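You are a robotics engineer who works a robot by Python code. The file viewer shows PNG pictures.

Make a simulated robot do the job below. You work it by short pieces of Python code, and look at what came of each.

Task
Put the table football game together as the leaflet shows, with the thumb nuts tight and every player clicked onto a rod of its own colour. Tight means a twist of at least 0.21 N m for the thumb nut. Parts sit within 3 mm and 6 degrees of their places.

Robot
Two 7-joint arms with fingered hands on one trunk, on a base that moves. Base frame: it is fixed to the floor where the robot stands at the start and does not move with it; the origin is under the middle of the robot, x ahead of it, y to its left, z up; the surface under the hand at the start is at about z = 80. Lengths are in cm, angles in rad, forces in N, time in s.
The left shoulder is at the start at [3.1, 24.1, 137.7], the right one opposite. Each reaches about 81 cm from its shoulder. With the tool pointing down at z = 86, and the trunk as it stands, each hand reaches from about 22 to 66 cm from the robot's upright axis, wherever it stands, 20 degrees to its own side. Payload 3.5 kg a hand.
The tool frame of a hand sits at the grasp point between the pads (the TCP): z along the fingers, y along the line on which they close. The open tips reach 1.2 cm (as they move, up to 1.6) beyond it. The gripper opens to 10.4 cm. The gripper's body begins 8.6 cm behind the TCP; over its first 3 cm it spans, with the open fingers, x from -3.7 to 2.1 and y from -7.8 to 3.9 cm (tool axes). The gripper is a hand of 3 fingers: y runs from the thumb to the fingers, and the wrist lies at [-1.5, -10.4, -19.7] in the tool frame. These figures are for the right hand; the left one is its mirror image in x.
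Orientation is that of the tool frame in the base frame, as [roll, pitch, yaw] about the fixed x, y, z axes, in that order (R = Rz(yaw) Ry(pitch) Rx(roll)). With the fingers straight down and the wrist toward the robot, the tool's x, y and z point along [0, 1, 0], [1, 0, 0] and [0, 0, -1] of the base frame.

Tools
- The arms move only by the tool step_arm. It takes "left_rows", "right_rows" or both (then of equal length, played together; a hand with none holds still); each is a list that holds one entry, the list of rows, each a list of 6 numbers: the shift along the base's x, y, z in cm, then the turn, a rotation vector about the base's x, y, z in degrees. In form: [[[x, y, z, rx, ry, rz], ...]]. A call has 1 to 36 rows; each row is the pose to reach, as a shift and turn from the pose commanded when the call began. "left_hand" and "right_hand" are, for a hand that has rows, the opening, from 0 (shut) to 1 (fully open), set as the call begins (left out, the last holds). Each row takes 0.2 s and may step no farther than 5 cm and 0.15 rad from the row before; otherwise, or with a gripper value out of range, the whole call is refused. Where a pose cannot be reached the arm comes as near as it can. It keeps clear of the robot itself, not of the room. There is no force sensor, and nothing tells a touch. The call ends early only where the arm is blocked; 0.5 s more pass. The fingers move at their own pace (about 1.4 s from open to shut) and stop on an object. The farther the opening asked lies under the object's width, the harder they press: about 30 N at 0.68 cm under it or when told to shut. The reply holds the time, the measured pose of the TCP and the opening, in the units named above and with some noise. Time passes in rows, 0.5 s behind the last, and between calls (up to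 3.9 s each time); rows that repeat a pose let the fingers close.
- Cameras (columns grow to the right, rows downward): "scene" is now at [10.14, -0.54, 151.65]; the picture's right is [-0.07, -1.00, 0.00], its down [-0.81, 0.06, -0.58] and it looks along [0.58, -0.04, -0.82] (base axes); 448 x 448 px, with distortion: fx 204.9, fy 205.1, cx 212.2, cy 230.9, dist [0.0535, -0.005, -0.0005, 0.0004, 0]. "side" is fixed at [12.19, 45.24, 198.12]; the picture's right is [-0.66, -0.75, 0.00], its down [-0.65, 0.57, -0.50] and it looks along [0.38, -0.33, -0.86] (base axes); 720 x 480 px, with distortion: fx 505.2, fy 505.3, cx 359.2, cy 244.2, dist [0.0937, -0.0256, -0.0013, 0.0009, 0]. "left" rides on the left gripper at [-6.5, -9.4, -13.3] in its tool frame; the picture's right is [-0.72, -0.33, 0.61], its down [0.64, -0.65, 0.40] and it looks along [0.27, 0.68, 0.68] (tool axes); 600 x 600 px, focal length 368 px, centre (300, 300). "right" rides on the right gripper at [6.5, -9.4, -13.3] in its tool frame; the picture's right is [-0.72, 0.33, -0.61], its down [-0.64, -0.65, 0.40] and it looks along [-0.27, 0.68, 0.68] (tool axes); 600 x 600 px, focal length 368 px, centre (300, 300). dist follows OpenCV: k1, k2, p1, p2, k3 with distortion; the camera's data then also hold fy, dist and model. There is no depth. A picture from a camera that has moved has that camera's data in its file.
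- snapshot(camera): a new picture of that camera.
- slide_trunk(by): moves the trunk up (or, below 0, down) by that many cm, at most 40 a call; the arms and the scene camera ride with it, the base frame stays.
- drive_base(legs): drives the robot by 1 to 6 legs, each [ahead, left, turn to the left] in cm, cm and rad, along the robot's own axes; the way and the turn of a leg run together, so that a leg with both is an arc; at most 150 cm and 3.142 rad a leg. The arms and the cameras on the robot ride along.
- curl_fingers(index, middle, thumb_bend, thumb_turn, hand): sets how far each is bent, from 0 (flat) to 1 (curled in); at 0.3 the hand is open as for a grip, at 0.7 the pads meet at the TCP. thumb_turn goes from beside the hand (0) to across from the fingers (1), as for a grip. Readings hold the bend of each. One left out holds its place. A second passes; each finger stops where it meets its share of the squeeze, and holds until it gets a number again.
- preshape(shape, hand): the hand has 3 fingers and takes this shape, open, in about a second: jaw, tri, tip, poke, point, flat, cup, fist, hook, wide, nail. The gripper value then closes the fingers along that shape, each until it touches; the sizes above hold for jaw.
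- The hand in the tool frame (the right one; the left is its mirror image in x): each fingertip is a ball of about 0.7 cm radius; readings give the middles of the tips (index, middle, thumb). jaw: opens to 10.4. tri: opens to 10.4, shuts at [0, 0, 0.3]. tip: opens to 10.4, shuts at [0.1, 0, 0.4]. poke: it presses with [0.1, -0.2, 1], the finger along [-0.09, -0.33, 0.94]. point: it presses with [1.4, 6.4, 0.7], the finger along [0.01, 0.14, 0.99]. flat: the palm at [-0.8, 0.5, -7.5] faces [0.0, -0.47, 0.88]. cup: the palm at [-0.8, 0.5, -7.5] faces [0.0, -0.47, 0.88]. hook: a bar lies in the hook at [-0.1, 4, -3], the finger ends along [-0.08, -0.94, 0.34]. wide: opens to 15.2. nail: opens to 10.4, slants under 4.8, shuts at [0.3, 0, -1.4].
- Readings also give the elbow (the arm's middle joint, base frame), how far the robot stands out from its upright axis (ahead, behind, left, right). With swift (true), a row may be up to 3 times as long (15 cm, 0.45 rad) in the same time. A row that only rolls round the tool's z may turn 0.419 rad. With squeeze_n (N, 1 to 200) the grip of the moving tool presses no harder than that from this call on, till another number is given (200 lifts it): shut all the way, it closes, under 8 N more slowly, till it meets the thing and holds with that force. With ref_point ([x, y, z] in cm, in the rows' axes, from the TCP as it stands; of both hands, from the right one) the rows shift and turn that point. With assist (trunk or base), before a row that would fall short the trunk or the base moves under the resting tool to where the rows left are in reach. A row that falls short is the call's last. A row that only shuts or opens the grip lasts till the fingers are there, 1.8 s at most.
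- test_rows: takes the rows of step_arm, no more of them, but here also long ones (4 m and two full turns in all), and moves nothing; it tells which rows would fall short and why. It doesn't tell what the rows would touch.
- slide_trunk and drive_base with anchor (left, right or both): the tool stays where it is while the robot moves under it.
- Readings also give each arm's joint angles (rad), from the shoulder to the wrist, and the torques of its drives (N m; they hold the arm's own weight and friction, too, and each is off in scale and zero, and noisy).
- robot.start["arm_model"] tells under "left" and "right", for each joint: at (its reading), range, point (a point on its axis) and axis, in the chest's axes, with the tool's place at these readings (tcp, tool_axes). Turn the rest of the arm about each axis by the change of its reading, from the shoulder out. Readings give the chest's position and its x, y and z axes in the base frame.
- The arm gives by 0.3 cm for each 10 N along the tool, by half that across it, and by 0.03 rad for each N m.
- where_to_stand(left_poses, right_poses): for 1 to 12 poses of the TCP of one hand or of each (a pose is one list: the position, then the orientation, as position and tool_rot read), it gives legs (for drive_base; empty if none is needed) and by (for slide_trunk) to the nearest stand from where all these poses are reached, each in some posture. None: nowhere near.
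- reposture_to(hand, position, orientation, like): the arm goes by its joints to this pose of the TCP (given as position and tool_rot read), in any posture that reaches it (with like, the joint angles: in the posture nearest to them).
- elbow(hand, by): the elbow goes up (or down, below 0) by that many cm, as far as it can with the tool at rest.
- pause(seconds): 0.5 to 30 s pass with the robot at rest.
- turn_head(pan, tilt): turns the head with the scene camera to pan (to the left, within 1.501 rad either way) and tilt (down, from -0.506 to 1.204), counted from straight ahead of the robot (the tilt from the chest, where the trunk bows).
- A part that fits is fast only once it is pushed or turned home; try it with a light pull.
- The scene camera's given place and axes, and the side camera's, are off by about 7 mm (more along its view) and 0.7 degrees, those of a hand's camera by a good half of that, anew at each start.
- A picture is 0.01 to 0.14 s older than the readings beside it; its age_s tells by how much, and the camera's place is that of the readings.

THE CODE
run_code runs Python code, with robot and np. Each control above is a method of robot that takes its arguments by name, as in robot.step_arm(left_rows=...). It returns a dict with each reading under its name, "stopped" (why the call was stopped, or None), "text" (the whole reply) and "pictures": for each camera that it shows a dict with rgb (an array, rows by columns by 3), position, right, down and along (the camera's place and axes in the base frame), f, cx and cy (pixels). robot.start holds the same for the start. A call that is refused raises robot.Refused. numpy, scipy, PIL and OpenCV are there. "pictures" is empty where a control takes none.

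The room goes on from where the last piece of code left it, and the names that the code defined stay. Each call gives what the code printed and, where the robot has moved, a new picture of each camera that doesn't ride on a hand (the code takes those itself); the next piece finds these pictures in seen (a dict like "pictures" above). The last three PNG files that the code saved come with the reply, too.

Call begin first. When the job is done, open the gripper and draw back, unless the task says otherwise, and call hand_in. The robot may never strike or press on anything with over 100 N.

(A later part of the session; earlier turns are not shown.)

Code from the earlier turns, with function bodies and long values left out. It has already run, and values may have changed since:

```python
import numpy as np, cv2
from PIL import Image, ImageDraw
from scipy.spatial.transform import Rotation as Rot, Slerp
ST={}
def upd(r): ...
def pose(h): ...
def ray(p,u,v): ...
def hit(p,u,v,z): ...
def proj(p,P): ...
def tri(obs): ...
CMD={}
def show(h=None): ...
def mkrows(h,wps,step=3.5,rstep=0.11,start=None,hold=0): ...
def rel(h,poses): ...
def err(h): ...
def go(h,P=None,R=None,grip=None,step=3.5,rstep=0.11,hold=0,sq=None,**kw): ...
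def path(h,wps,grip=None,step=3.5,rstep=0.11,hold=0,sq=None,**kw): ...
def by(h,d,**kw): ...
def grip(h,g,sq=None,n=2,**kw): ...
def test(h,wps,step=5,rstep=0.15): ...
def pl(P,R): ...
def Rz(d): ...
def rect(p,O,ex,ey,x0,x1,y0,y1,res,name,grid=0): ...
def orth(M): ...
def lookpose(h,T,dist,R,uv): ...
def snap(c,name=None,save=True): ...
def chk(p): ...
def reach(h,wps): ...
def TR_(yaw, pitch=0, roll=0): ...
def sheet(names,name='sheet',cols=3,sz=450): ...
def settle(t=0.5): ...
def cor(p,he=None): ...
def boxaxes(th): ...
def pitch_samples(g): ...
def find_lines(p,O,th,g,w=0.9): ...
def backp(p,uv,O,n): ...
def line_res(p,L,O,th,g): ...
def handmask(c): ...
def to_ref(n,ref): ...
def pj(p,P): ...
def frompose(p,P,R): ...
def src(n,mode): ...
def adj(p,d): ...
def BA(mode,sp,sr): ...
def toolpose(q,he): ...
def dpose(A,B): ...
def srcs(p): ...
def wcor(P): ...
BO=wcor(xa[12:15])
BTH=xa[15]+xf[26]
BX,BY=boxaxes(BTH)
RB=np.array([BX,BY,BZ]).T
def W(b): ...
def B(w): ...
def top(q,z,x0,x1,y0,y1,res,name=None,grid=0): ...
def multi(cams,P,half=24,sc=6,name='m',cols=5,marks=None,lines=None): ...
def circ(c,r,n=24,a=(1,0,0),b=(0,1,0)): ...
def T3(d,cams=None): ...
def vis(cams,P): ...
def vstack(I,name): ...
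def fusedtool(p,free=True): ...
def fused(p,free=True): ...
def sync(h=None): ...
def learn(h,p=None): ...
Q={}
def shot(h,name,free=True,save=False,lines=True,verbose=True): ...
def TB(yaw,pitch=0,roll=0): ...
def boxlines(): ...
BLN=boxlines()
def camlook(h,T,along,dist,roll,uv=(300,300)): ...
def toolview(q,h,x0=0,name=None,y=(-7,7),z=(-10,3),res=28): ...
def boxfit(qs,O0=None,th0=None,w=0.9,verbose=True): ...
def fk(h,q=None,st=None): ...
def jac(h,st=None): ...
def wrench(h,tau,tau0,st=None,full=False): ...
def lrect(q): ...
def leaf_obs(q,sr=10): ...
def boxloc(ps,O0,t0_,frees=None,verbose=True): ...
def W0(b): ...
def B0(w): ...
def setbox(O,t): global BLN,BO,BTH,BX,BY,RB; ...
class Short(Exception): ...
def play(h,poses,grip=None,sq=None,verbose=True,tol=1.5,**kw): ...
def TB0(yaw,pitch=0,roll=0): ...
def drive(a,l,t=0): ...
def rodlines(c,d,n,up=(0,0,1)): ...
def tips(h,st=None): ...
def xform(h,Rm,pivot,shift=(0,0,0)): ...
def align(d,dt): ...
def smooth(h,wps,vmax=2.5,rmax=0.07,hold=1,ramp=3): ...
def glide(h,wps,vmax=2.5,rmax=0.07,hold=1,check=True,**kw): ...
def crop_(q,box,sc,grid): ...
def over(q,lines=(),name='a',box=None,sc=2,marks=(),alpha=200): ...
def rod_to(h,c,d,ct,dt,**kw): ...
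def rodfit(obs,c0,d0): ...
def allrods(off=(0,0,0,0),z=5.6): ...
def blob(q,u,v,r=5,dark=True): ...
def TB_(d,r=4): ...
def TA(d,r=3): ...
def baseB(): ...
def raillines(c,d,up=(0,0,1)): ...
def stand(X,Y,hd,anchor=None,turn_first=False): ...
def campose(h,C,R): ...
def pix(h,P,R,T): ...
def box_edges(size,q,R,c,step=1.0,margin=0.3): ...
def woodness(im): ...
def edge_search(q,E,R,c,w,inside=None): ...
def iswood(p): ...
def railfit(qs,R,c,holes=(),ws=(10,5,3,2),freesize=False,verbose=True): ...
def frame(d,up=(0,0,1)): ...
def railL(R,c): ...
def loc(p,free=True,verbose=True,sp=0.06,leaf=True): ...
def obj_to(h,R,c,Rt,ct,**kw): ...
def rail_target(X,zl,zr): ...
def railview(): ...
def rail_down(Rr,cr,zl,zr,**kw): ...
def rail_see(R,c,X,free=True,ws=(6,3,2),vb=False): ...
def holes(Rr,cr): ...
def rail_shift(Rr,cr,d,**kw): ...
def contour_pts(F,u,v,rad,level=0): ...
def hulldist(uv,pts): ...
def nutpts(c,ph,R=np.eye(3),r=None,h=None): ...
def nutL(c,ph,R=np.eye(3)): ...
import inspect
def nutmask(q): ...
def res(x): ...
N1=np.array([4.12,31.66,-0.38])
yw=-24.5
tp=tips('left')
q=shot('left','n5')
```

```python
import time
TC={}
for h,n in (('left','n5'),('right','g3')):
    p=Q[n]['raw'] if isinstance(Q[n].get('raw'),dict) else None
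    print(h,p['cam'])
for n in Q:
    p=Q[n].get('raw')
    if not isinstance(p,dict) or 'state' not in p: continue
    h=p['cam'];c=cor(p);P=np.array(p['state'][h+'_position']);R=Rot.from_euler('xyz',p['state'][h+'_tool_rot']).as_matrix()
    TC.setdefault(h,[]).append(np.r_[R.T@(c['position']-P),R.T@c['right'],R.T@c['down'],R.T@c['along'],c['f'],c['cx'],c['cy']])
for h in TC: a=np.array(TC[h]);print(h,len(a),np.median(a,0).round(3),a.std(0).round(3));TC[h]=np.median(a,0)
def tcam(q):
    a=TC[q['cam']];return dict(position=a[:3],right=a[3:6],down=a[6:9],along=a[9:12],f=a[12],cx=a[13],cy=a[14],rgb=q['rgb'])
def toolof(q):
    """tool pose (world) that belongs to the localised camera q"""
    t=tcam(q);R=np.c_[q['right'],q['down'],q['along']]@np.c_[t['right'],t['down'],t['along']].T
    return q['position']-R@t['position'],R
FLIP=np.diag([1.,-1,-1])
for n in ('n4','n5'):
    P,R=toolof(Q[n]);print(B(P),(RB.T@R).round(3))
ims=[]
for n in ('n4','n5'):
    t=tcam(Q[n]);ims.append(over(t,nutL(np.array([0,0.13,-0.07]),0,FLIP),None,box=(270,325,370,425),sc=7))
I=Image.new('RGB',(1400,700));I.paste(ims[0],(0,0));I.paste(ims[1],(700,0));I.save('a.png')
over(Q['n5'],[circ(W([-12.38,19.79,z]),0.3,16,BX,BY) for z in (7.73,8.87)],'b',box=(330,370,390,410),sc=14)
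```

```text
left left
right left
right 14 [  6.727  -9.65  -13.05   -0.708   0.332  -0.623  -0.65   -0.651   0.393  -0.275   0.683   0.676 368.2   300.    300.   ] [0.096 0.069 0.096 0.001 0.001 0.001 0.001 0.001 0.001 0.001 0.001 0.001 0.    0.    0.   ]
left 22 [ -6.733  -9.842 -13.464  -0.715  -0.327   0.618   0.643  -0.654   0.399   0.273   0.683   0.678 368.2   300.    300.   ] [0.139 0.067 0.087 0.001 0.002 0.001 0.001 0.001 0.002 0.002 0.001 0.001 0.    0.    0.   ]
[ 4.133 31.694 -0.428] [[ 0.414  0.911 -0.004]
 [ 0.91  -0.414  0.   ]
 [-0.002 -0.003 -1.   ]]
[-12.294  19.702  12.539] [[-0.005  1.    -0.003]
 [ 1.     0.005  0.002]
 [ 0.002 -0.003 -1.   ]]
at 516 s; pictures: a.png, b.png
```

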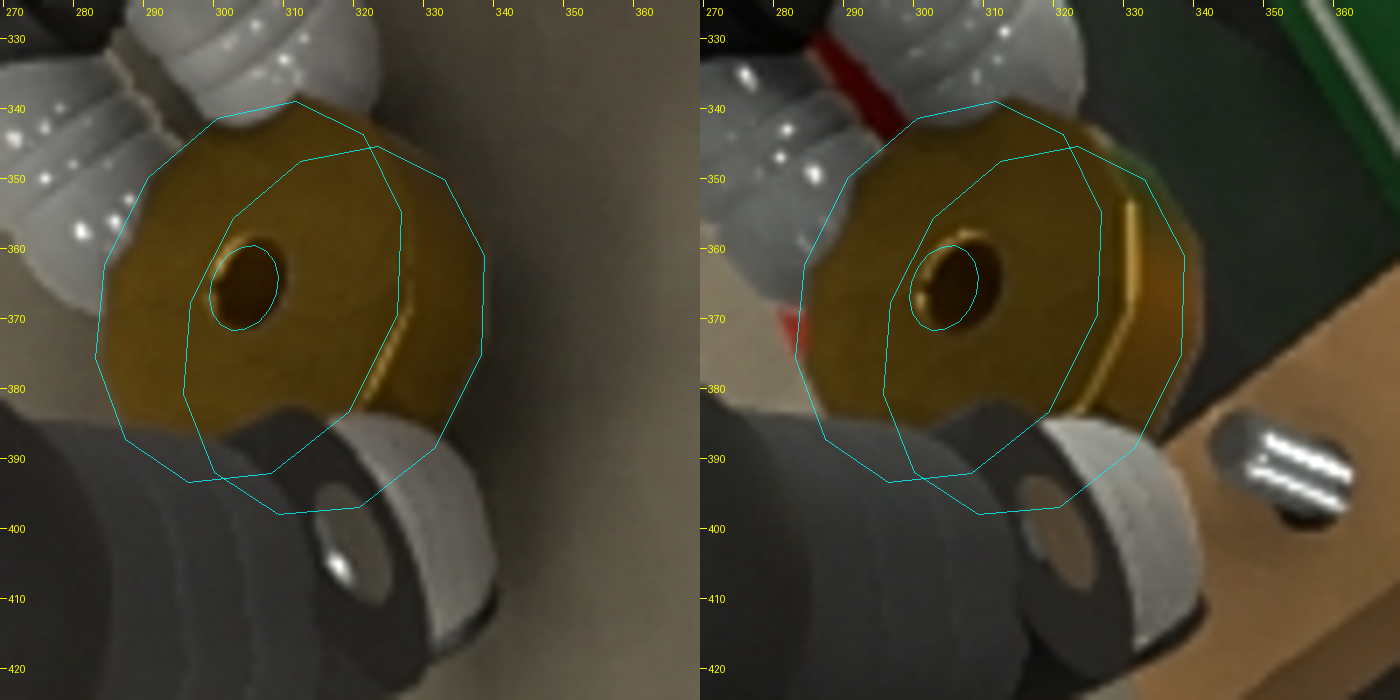

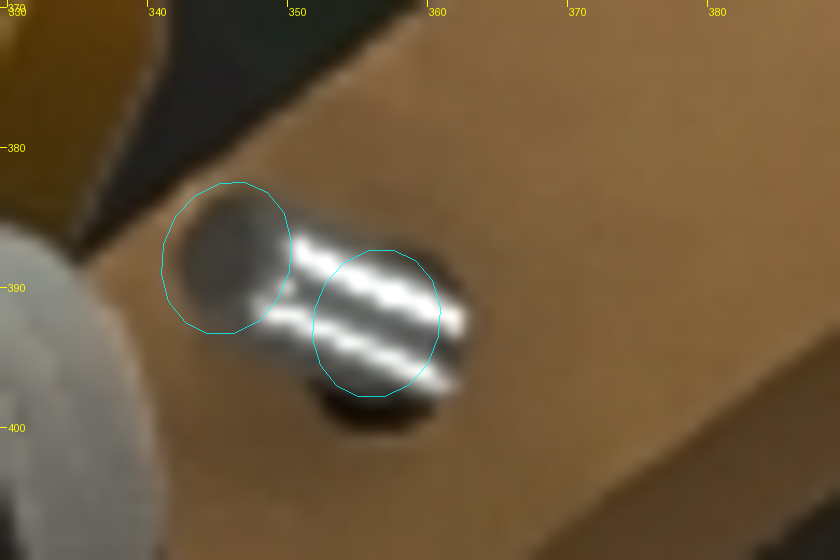

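```python
def rayz(t,u,v,z):
    d=t['along']+t['right']*(u-t['cx'])/t['f']+t['down']*(v-t['cy'])/t['f'];return t['position']+d*(z-t['position'][2])/d[2]
def holefit(q,uv0,rad=9):
    """middle of the dark hole"""
    im=cv2.GaussianBlur(q['rgb'].astype('f4'),(0,0),0.5)[...,1];k=6
    x0,y0=int(uv0[0]-rad),int(uv0[1]-rad);sub=cv2.resize(im[y0:y0+2*rad+1,x0:x0+2*rad+1],None,fx=k,fy=k,interpolation=cv2.INTER_LINEAR)
    lo=np.percentile(sub,3);hi=np.median(sub);m=(sub<(lo+hi)/2).astype(np.uint8)
    n,lab,st,cen=cv2.connectedComponentsWithStats(m);i=1+np.argmax(st[1:,4])
    return (cen[i]+0.5)/k-0.5+[x0,y0],st[i,4]/k/k
for n in ('n3','n4','n5'):
    uv0=(331,381) if n=='n3' else (305,365)
    uv,a=holefit(Q[n],uv0);print(n,uv.round(1),a,rayz(tcam(Q[n]),*uv,-0.05).round(2),B(hit(Q[n],*uv,BO[2]-0.38)).round(2))
print(ST['left_fingertips'])
glide('left',[(W([-12.38,19.79,11.9]),TB(45))],vmax=2.5,rmax=0.12,hold=2)
q=shot('left','n6');print(ST['left_fingertips'])
uv,a=holefit(q,(307,365));c=rayz(tcam(q),*uv,-0.05);print(uv,c,B(toolof(q)[0]))
P,R=toolof(q)
over(q,[circ(W([-12.38,19.79,z]),0.3,16,BX,BY) for z in (7.73,8.87)]+nutL(P+R@c,BTH+np.radians(45)),'b',box=(275,330,375,410),sc=10)
```

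```text
n3 [332.6 381.9] 84.22222222222221 [-0.97 -1.53 -0.05] [ 4.09 31.66 -0.38]
n4 [305.6 365.4] 85.83333333333333 [-0.06  0.1  -0.05] [ 4.16 31.6  -0.38]
n5 [307.5 365.6] 94.3611111111111 [-0.16  0.02 -0.05] [-2.9  25.95 -0.38]
[[-0.97, 1.77, 0.35], [0.9, 1.73, 0.32], [-0.06, -1.8, 0.28]]
left B [-12.33  19.84  12.  ] err [0.05 0.05 0.1 ] [ 0.1 -0.1 -0.2] w 1.82 q [ 1.3   0.49 -1.78  2.22  0.72 -2.01  2.5 ] t 518.0
loc: n 29 0 med 0.05 - shift [-0.01  0.03 -0.07] [-0.2  0.3  0.3]
[[-0.97, 1.77, 0.35], [0.9, 1.8, 0.4], [-0.06, -1.8, 0.28]]
[307.198 366.508] [-0.12  -0.007 -0.05 ] [-12.225  19.819  11.942]
at 518 s; pictures: scene, side, b.png
```

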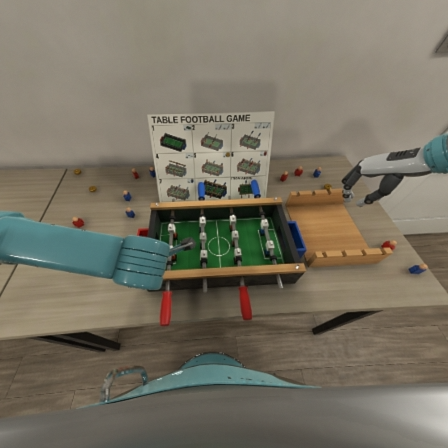

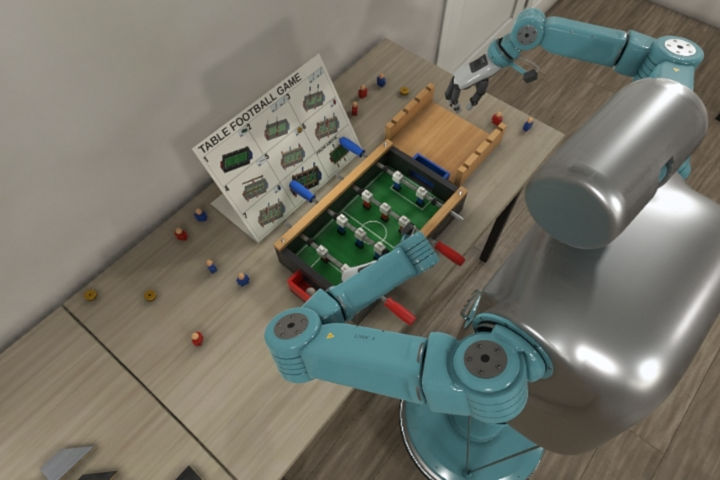

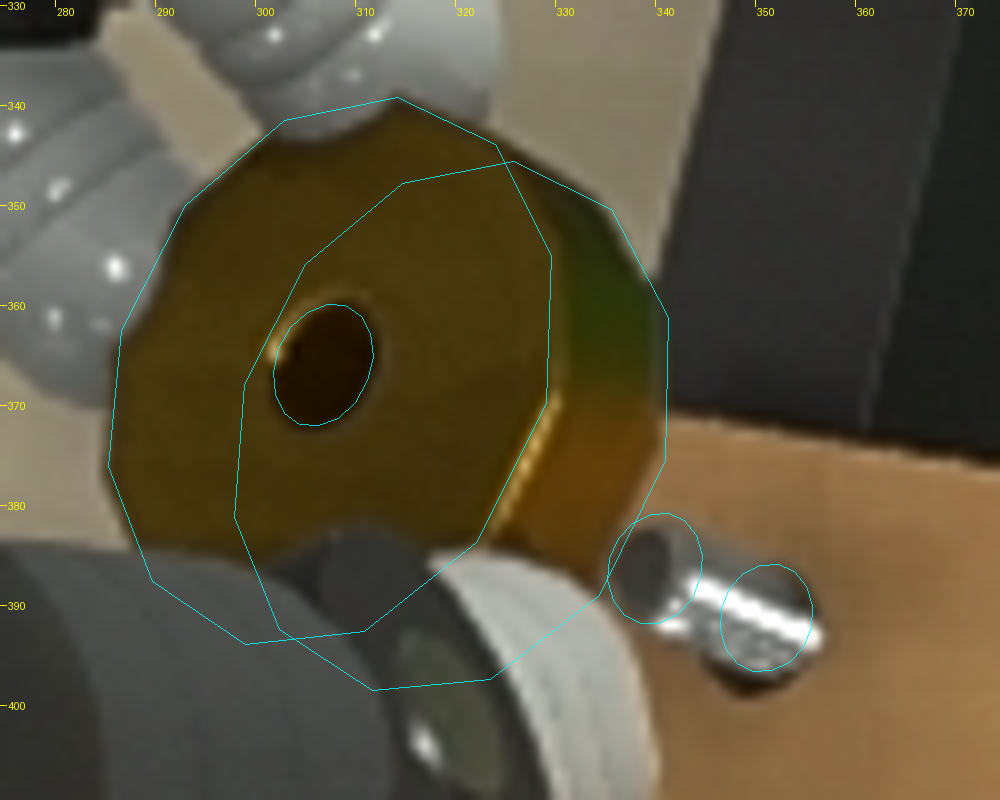

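```python
S=hit(q,338.7,386.3,BO[2]+8.87);print(B(S),B(hit(Q['n5'],345.6,387.8,BO[2]+8.87)))
d=S-(P+R@c);d[2]=0;print(d@RB)
P0=CMD['left'][0]+d
def tq(h,n=3):
    a=[]
    for i in range(n): upd(robot.pause(seconds=0.5));a.append(ST[h+'_joint torques'])
    return np.mean(a,0)
def down_to(h,z,v=0.3,hold=1):
    P,R=CMD[h];P=P.copy();P[2]=BO[2]+z;return play(h,smooth(h,[(P,R)],v,0.07,hold),verbose=False)
play('left',smooth('left',[(P0,CMD['left'][1])],0.5,0.07,1))
down_to('left',10.7,0.5);t0=np.array(ST['left_joint torques'])
ims=[]
for z in (10.45,10.25,10.1,9.95):
    down_to('left',z,0.15);f=wrench('left',ST['left_joint torques'],t0)@RB
    q=shot('left','n7',verbose=False);uv,a=holefit(q,(307,365))
    print(z,'F',f.round(1),'err',(err('left')[0]@RB).round(2),'hole',uv.round(1),a,'tool',B(toolof(q)[0]).round(2),ST['left_fingertips'])
    ims.append(over(q,[],None,box=(275,330,355,410),sc=5))
    if f[2]<-5: break
I=Image.new('RGB',(400*len(ims),400));[I.paste(m,(400*i,0)) for i,m in enumerate(ims)];I.save('a.png')
```

```text
[-12.393  19.871   8.87 ] [-12.372  19.79    8.87 ]
[-0.248  0.142  0.   ]
left B [-12.63  19.96  11.97] err [-0.01  0.03  0.07] [-0.  -0.1 -0.1] w 1.82 q [ 1.37  0.48 -1.86  2.23  0.77 -1.96  2.57] t 518.9
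10.45 F [ 0.3  0.5 -0.4] err [-0.01  0.02 -0.02] hole [306.4 366.7] 92.3611111111111 tool [-12.55  20.    10.49] [[-0.81, 1.76, 0.36], [0.87, 1.74, 0.39], [-0.04, -1.81, 0.35]]
10.25 F [ 0.7  0.3 -1.2] err [ 0.04 -0.    0.11] hole [306.2 366.8] 93.91666666666667 tool [-12.56  19.99  10.38] [[-0.81, 1.76, 0.36], [0.87, 1.74, 0.39], [-0.04, -1.81, 0.35]]
10.1 F [ 1.1 -0.4 -4.2] err [-0.08  0.02  0.06] hole [305.3 366.6] 96.66666666666667 tool [-12.53  20.    10.24] [[-0.88, 1.65, 0.41], [0.88, 1.61, 0.31], [-0.05, -1.7, 0.28]]
9.95 F [ 0.9 -0.9 -6.5] err [-0.09  0.03  0.16] hole [304.5 366.4] 95.22222222222223 tool [-12.55  20.    10.2 ] [[-0.88, 1.65, 0.41], [0.9, 1.59, 0.23], [-0.05, -1.7, 0.28]]
at 525 s; pictures: scene, side, a.png
```

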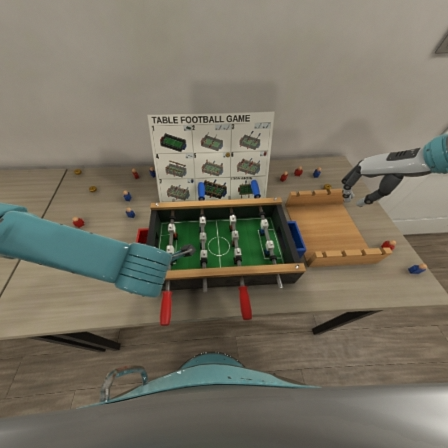

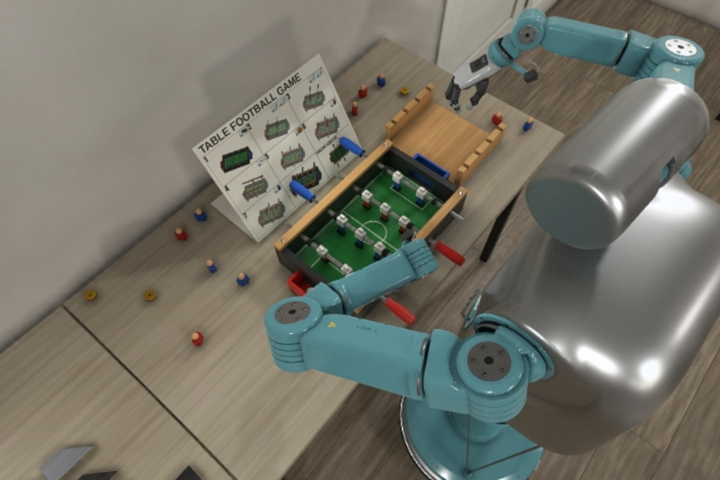

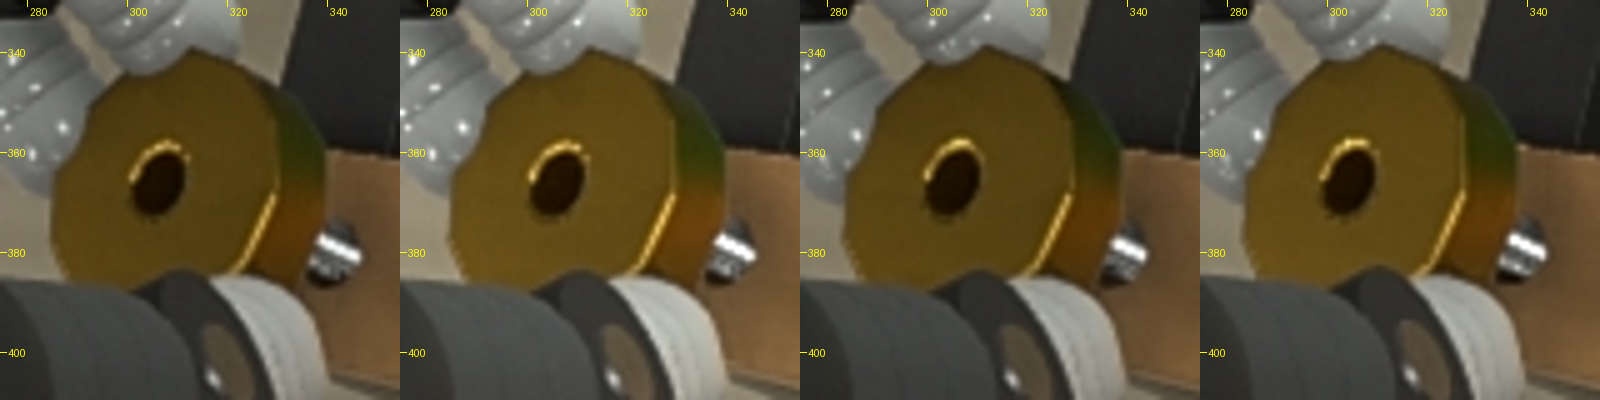

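```python
Sx=B(S)
over(q,[circ(W([-12.38,19.82,z]),0.3,16,BX,BY) for z in (7.73,8.87,10.29)]+[circ(W([-12.38,19.82,10.29]),1.35,36,BX,BY)],'b',box=(275,330,365,405),sc=11,alpha=140)
print(B(hit(q,*uv,BO[2]+10.29)),B(hit(q,*uv,BO[2]+10.4)))
```

```text
[-12.514  20.015  10.29 ] [-12.533  19.919  10.4  ]
at 525 s; pictures: b.png
```

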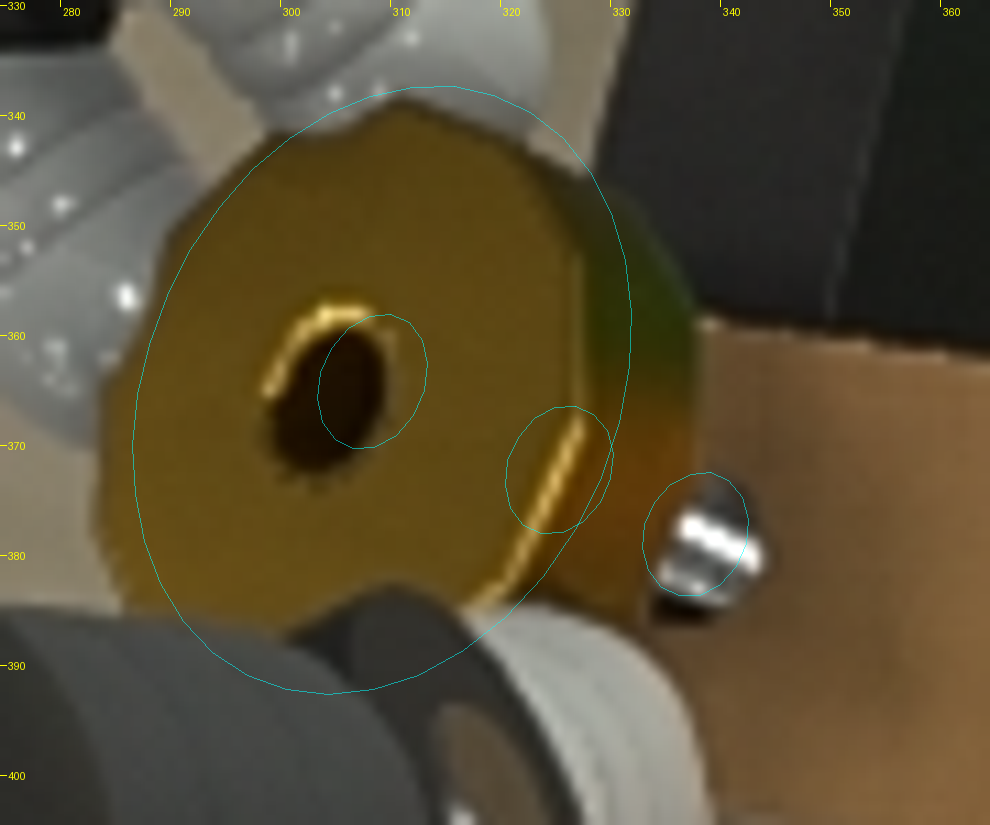

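```python
def nutnow(h,uv0=(306,365),zt=-0.05,name='n7'):
    q=shot(h,name,verbose=False);uv,a=holefit(q,uv0);P,R=toolof(q);c=rayz(tcam(q),*uv,zt);return q,uv,B(P+R@c),B(P)
down_to('left',10.6,0.3)
q,uv,c,p=nutnow('left');print(uv,c,p)
d=np.array([-12.385,19.83,0])-c;d[2]=0;print(d)
play('left',smooth('left',[(CMD['left'][0]+RB@d,CMD['left'][1])],0.2,0.07,1))
q,uv,c,p=nutnow('left');print(uv,c,p)
t0=np.array(ST['left_joint torques'])
ims=[]
for z in (10.4,10.25,10.1,9.95,9.8):
    down_to('left',z,0.15);f=wrench('left',ST['left_joint torques'],t0)@RB
    q,uv,c,p=nutnow('left')
    print(z,'F',f.round(1),'err',(err('left')[0]@RB).round(2),'hole',uv.round(1),c.round(2),'tool',p.round(2))
    ims.append(over(q,[circ(W([-12.38,19.82,z]),0.3,16,BX,BY) for z in (7.73,c[2])],None,box=(275,330,355,410),sc=4))
    if f[2]<-5: break
I=Image.new('RGB',(320*len(ims),320));[I.paste(m,(320*i,0)) for i,m in enumerate(ims)];I.save('a.png')
```

```text
[307.444 366.004] [-12.415  19.901  10.625] [-12.522  19.997  10.575]
[ 0.03  -0.071  0.   ]
left B [-12.64  20.06  10.54] err [-0.04  0.19 -0.05] [-0.  -0.  -0.1] w 2.08 q [ 1.39  0.46 -1.93  2.2   0.77 -1.91  2.6 ] t 526.8
[307.388 366.32 ] [-12.41   19.895  10.645] [-12.501  19.993  10.595]
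10.4 F [ 0.1 -0.  -0.1] err [-0.04 -0.12 -0.01] hole [306.8 366.8] [-12.44  19.82  10.5 ] tool [-12.51  19.9   10.45]
10.25 F [ 0.7  0.3 -2.1] err [-0.06  0.09 -0.01] hole [306.6 366.7] [-12.44  19.92  10.35] tool [-12.51  19.98  10.3 ]
10.1 F [ 0.5 -0.1 -1.4] err [ 0.03 -0.1  -0.01] hole [306.8 366.9] [-12.48  19.81  10.19] tool [-12.54  19.88  10.14]
9.95 F [-0.2 -0.2  0.8] err [-0.03 -0.12 -0.05] hole [306.8 366.9] [-12.47  19.83  10.02] tool [-12.53  19.9    9.97]
9.8 F [-0.7  0.2  0.1] err [ 0.01 -0.04 -0.02] hole [306.8 366.9] [-12.46  19.83   9.87] tool [-12.52  19.91   9.82]
at 532 s; pictures: scene, side, a.png
```

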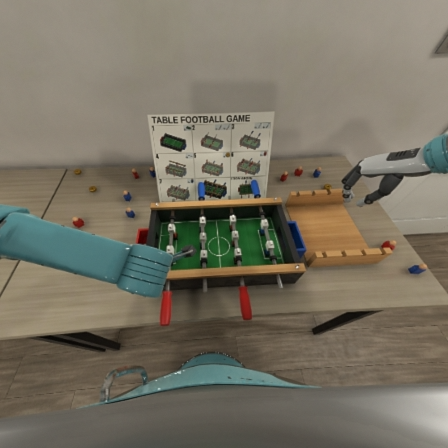

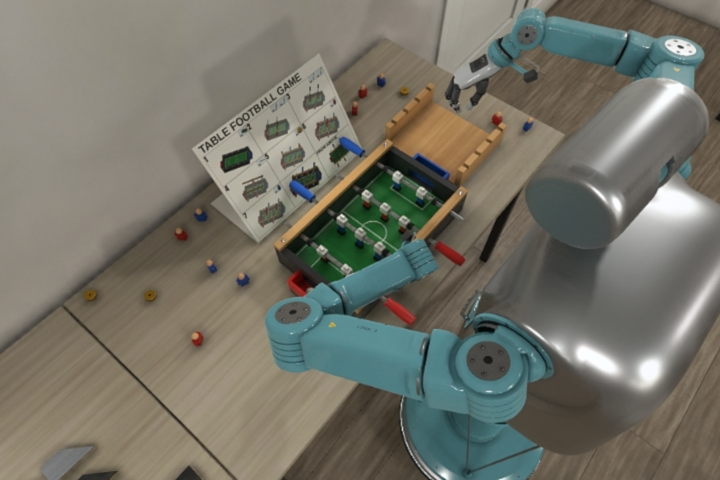

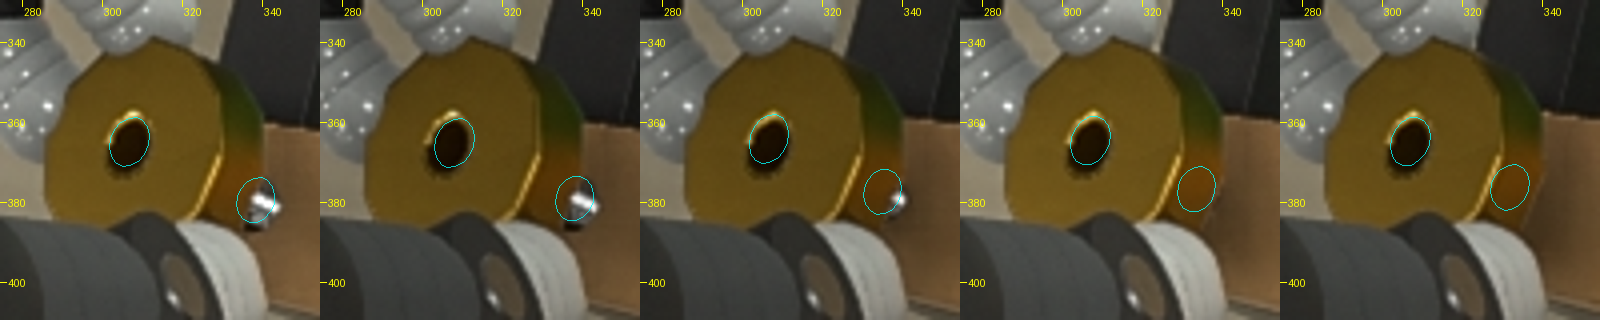

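```python
ims=[]
for z in (9.65,9.5,9.35,9.2,9.05):
    down_to('left',z,0.15);f=wrench('left',ST['left_joint torques'],t0)@RB
    q,uv,c,p=nutnow('left')
    print(z,'F',f.round(1),'err',(err('left')[0]@RB).round(2),'hole',uv.round(1),c.round(2),'tool',p.round(2))
    ims.append(over(q,[circ(W([-12.38,19.82,z]),0.3,16,BX,BY) for z in (7.73,c[2])],None,box=(275,330,355,410),sc=4))
    if f[2]<-3: break
I=Image.new('RGB',(320*len(ims),320));[I.paste(m,(320*i,0)) for i,m in enumerate(ims)];I.save('a.png')
```

```text
9.65 F [-0.3  0.4 -0.1] err [-0.   -0.1  -0.09] hole [307.  366.7] [-12.44  19.82   9.74] tool [-12.51  19.9    9.69]
9.5 F [ 0.2  1.1 -0.8] err [ 0.11 -0.16  0.15] hole [307.6 366.4] [-12.4   19.73   9.65] tool [-12.49  19.85   9.6 ]
9.35 F [-1.1  2.8 -3.3] err [ 0.02 -0.08  0.06] hole [307.1 365.5] [-12.4   19.81   9.54] tool [-12.52  19.88   9.49]
at 535 s; pictures: scene, side, a.png
```

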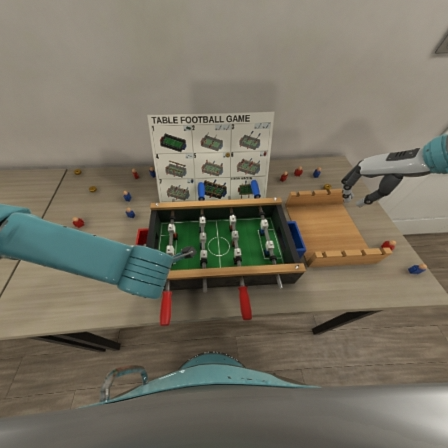

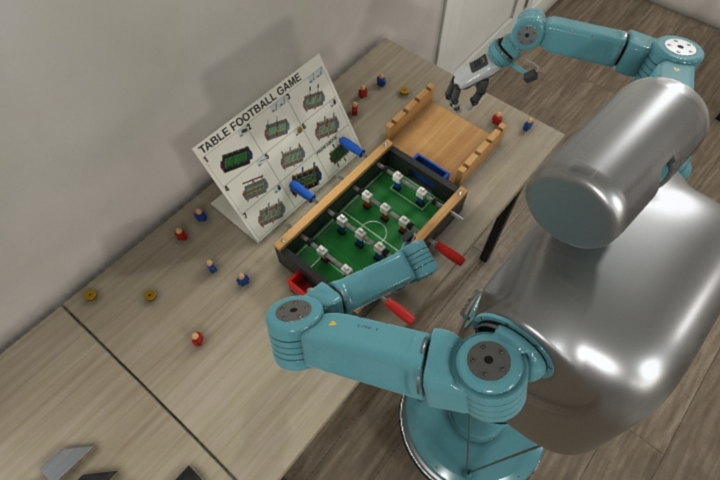

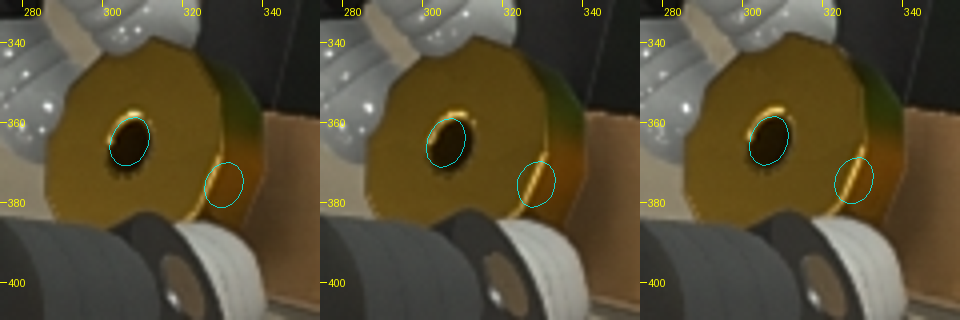

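```python
print(B(CMD['left'][0]))
def yawof(h):
    y=RB.T@CMD[h][1][:,1];return np.degrees(np.arctan2(y[1],y[0]))
def turn_rows(h,S,deg,dz=0,step=10,hold=1):
    P,R=CMD[h];n=int(np.ceil(abs(deg)/step));out=[]
    for i in range(1,n+1):
        Rz=Rot.from_rotvec([0,0,np.radians(deg*i/n)]).as_matrix()
        Pn=S+Rz@(P-S);Pn[2]=P[2]+dz*i/n;out.append((Pn,Rz@R))
    return out+[out[-1]]*hold
SFL=W([-12.40,19.81,9.5])
LOG=[]
ims=[]
for k in range(6):
    play('left',turn_rows('left',SFL,-30,-0.015,step=8),verbose=False)
    q,uv,c,p=nutnow('left')
    LOG.append(dict(ST))
    print(round(yawof('left')),'err',(err('left')[0]@RB).round(2),(err('left')[1]@RB).round(1),'hole',uv.round(1),c.round(2),'tool',p.round(2),np.array(ST['left_fingertips'])[:,0],ST['left_joint torques'])
    ims.append(over(q,[],None,box=(270,325,360,415),sc=4))
I=Image.new('RGB',(360*3,720));[I.paste(m,(360*(i%3),360*(i//3))) for i,m in enumerate(ims)];I.save('a.png')
```

```text
[-12.602  19.848   9.353]
15 err [ 0.01 -0.11  0.12] [ 0.3 -0.3  0.2] hole [307.4 364.9] [-12.43  19.78   9.58] tool [-12.53  19.93   9.53] [-0.87  0.88  0.06] [9.51, -0.3, 1.63, 2.14, -0.13, -0.57, -0.19]
-15 err [ 0.01 -0.02  0.25] [-0.1 -0.   0.2] hole [306.6 364.9] [-12.36  19.77   9.53] tool [-12.42  19.91   9.48] [-0.87  0.88  0.06] [8.19, -0.33, 2.59, 2.08, -0.43, 0.13, -0.04]
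-45 err [ 0.   -0.    0.06] [0.2 0.1 0. ] hole [306. 365.] [-12.35  19.75   9.49] tool [-12.36  19.89   9.44] [-0.87  0.88  0.06] [8.2, -0.35, 2.11, 2.96, -0.08, 0.13, 0.01]
-75 err [-0.01  0.13  0.09] [-0.2 -0.3  0.3] hole [306.1 365.5] [-12.39  19.82   9.47] tool [-12.33  19.92   9.42] [-0.87  0.88  0.06] [8.39, -2.62, 2.26, 1.37, -0.02, 0.01, 0.11]
-105 err [ 0.17 -0.18  0.09] [-0.4 -0.4  0.2] hole [305.3 364.6] [-12.37  19.72   9.45] tool [-12.27  19.84   9.4 ] [-0.78  0.88 -0.08] [9.18, -1.86, 3.65, 1.77, 0.35, -0.04, 0.02]
-135 err [ 0.05 -0.06  0.01] [-0.4 -0.2 -0.1] hole [305.6 364.9] [-12.45  19.73   9.45] tool [-12.3   19.76   9.4 ] [-0.78  0.88  0.03] [11.03, -1.14, 2.81, 1.16, 0.08, -0.42, 0.03]
at 543 s; pictures: scene, side, a.png
```

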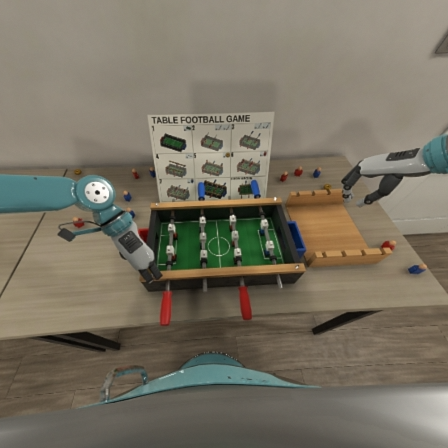

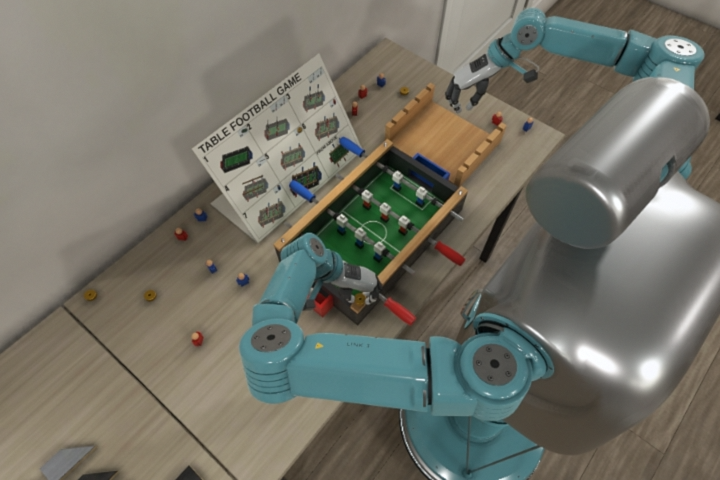

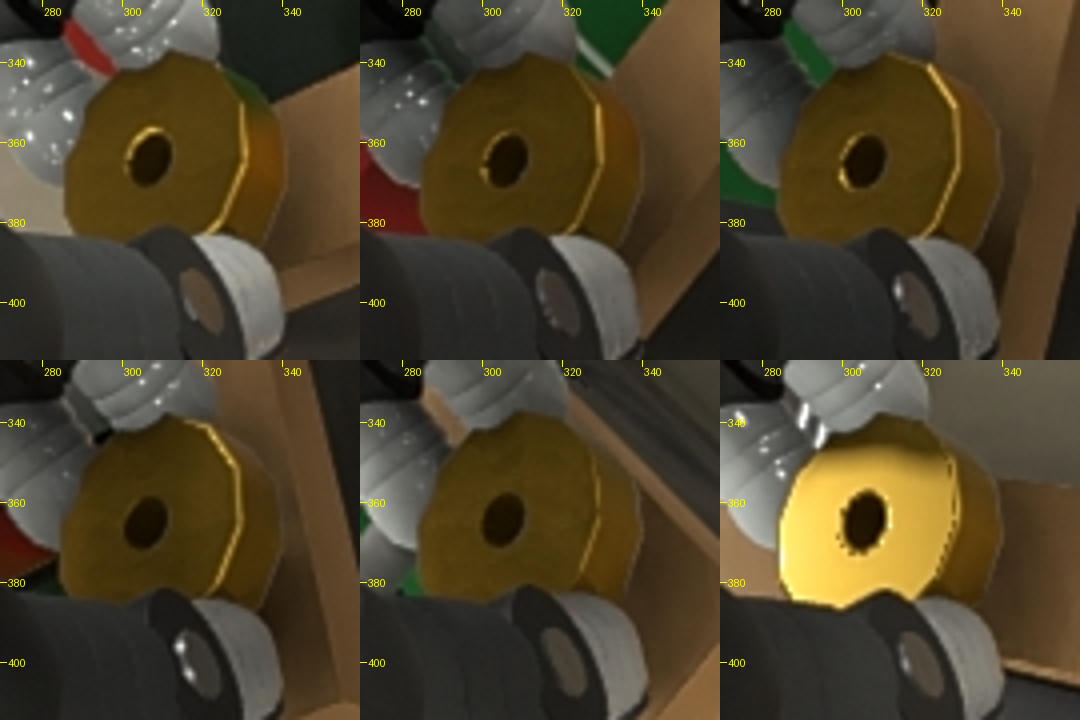

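```python
z0=B(CMD['left'][0])[2];t1=np.array(ST['left_joint torques'])
for dz in (0.15,0.3,0.45):
    down_to('left',z0+dz,0.15);q,uv,c,p=nutnow('left')
    print(dz,'F',(wrench('left',ST['left_joint torques'],t1)@RB).round(1),'err',(err('left')[0]@RB).round(2),'hole',uv.round(1),'tool',p.round(2))
down_to('left',z0+0.1,0.15)
```

```text
0.15 F [-2.  -0.5  1.7] err [ 0.03 -0.05 -0.11] hole [305.7 365.5] tool [-12.34  19.77   9.47]
0.3 F [-1.1 -0.2  5.2] err [ 0.12  0.11 -0.12] hole [306.6 366.1] tool [-12.34  19.81   9.59]
0.45 F [-1.4  1.1  7.4] err [ 0.12  0.1  -0.21] hole [307.1 366.1] tool [-12.34  19.83   9.66]
at 548 s; pictures: scene, side
```

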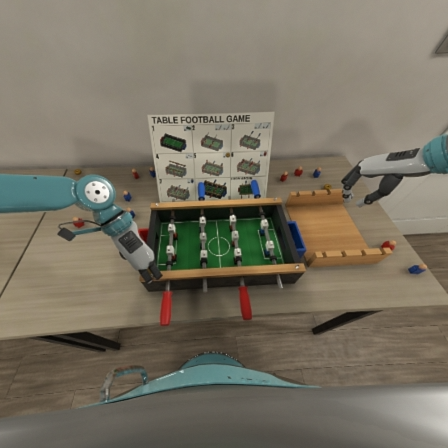

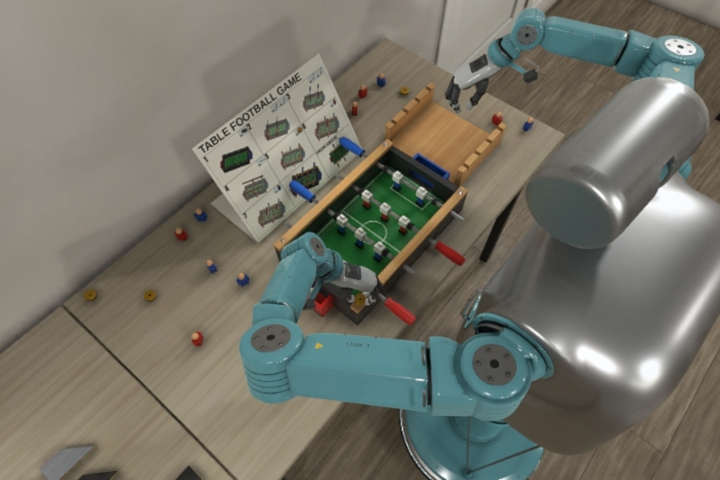

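```python
def holeshot(h,name,Pw):
    q=shot(h,name,verbose=False);uv,a=holefit(q,proj(q,Pw)[0]);return q,uv
grip('left',0.37,n=4)
obs=[]
for k in range(3):
    q,uv=holeshot('left','m%d'%k,W([-12.4,19.8,9.5]));obs.append((q,*uv))
    if k<2: play('left',turn_rows('left',SFL,75,step=15),verbose=True)
X,e=tri(obs);print(B(X),e)
I=Image.new('RGB',(1440,480))
for i,o in enumerate(obs): I.paste(over(o[0],nutL(X,BTH+np.radians(15)),None,box=(270,325,366,421),sc=5,alpha=120),(480*i,0))
I.save('a.png');print(yawof('left'),ST['left_fingertips'])
```

```text
left B [-12.15  19.73   9.33] err [ 0.02 -0.03 -0.05] [0.1 0.  0. ] w 3.76 q [ 1.55  0.67 -2.    1.67  2.17 -1.04 -1.68] t 549.5
left B [-12.36  20.09   9.35] err [-0.06  0.06 -0.03] [0.1 0.1 0.2] w 3.76 q [ 1.49  1.   -2.04  2.18  0.83 -0.54  0.46] t 551.4
left B [-12.61  20.03   9.41] err [-0.02  0.07  0.03] [-0.1  0.  -0. ] w 3.76 q [ 1.    0.71 -1.63  2.33  0.27 -1.75  1.83] t 552.9
[-12.427  19.78    9.527] [array([-0.1,  0.1]), array([-0., -0.]), array([0. , 0.2])]
14.95842672752283 [[-0.96, 2.69, 0.37], [0.87, 2.56, 0.41], [-0.01, -2.69, 0.27]]
at 553 s; pictures: scene, side, a.png
```

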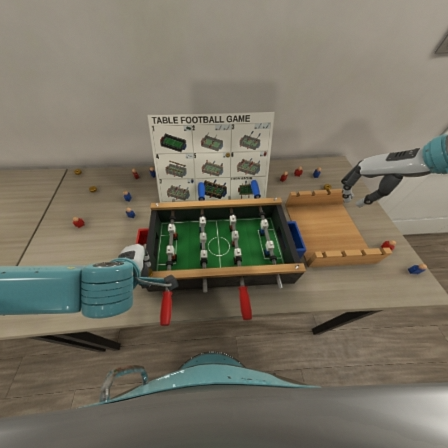

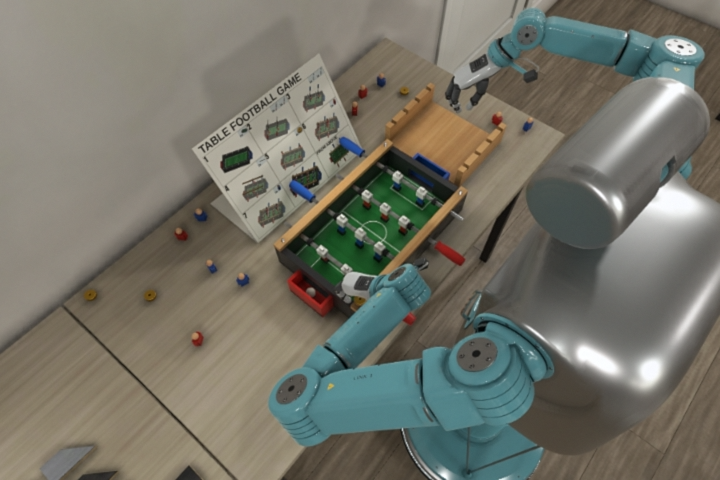

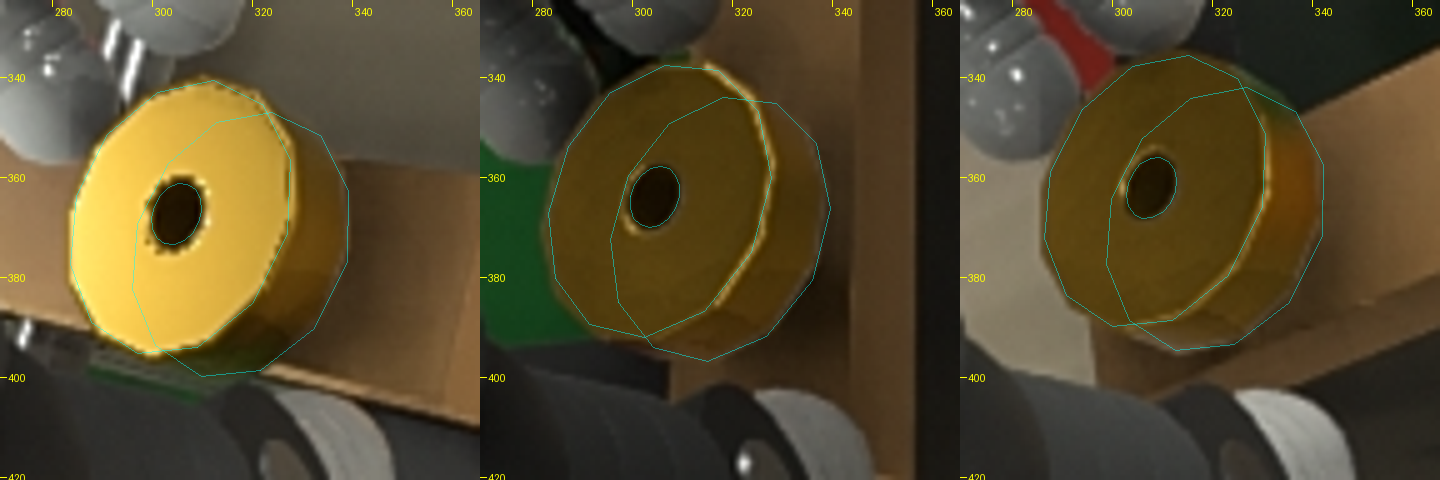

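```python
CDES={'left':np.array([-0.08,0.07])}
def best_tcp(h,q,uv,ztop):
    P,R=q['cmd'][h] if isinstance(q['cmd'],dict) else q['cmd']
    zt=B(toolof(q)[0])[2]-ztop;c=rayz(tcam(q),*uv,zt);d=R@np.r_[c[:2]-CDES[h],0]
    y=RB.T@R[:,1];return np.degrees(np.arctan2(y[1],y[0])),B(P+d)[:2]
tab=[best_tcp('left',o[0],o[1:],9.53) for o in obs];print(tab)
def tcp_at(tab,y):
    t=sorted(tab,key=lambda a:a[0]);ys=[a[0] for a in t];return np.array([np.interp(y,ys,[a[1][i] for a in t]) for i in (0,1)])
def arc(h,tab,y0,y1,z0,z1,step=10,hold=1):
    n=max(1,int(np.ceil(abs(y1-y0)/step)));out=[]
    for i in range(1,n+1):
        y=y0+(y1-y0)*i/n;out.append((W([*tcp_at(tab,y),z0+(z1-z0)*i/n]),TB(y)))
    return out+[out[-1]]*hold
play('left',arc('left',tab,15,17,9.4,9.45))
grip('left',0.0,sq=14,n=5)
L1=[];ims=[]
ys=np.arange(17,-164,-30);zs=np.linspace(9.45,9.35,7)
for k in range(6):
    play('left',arc('left',tab,ys[k],ys[k+1],zs[k],zs[k+1],step=8),verbose=False)
    q,uv,c,p=nutnow('left');L1.append(dict(ST))
    print(round(yawof('left')),'err',(err('left')[0]@RB).round(2),(err('left')[1]@RB).round(1),'hole',uv.round(1),'tool',p.round(2),np.array(ST['left_fingertips'])[:,0],ST['left_joint torques'])
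    ims.append(over(q,[],None,box=(270,325,360,415),sc=4))
I=Image.new('RGB',(360*3,720));[I.paste(m,(360*(i%3),360*(i//3))) for i,m in enumerate(ims)];I.save('a.png')
```

```text
[(np.float64(-135.04525788764659), array([-12.088,  19.711])), (np.float64(-60.046540507291134), array([-12.257,  19.949])), (np.float64(14.95957344059386), array([-12.434,  19.832]))]
left B [-12.54  19.91   9.44] err [-0.1   0.07 -0.01] [ 0.  -0.1  0.1] w 3.76 q [ 1.    0.69 -1.62  2.31  0.28 -1.78  1.85] t 553.4
left B [-12.54  19.86   9.43] err [-0.11  0.03 -0.02] [-0.  -0.2 -0.1] w 1.94 q [ 1.    0.69 -1.62  2.31  0.28 -1.78  1.85] t 555.6
-13 err [-0.12  0.    0.01] [-0.1  0.1 -0.2] hole [305.2 367.9] tool [-12.36  19.75   9.4 ] [-0.91  0.82 -0.01] [7.55, 2.09, 3.61, 3.37, -0.74, -0.25, 0.02]
-43 err [-0.01 -0.11  0.06] [-0.1 -0.1 -0.1] hole [304.7 367.9] tool [-12.38  19.81   9.46] [-0.91  0.82 -0.01] [8.51, 1.71, 2.99, 1.57, -0.32, -0.37, -0.13]
-73 err [-0.02 -0.07  0.11] [-0.4 -0.2 -0.1] hole [304.8 367.3] tool [-12.32  19.76   9.47] [-0.94  0.82  0.05] [10.2, -0.14, 3.96, -0.26, -0.38, 0.02, -0.09]
-103 err [-0.09 -0.04 -0.02] [-0.2 -0.1  0.1] hole [304.6 367.9] tool [-12.4   19.83   9.41] [-0.94  0.82  0.08] [11.6, -0.41, 5.01, 0.07, -0.23, 0.34, -0.17]
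-133 err [-0.11 -0.   -0.01] [0.1 0.1 0.2] hole [304.9 367.4] tool [-12.41  19.82   9.45] [-0.94  0.82  0.08] [14.07, -0.67, 5.48, -0.44, -0.03, 0.83, -0.21]
-163 err [-0.12  0.01  0.01] [-0.3  0.1  0.4] hole [304.  367.8] tool [-12.4   19.75   9.36] [-0.94  0.82 -0.07] [13.44, -0.82, 4.77, -0.28, -0.19, -0.07, -0.06]
at 563 s; pictures: scene, side, a.png
```

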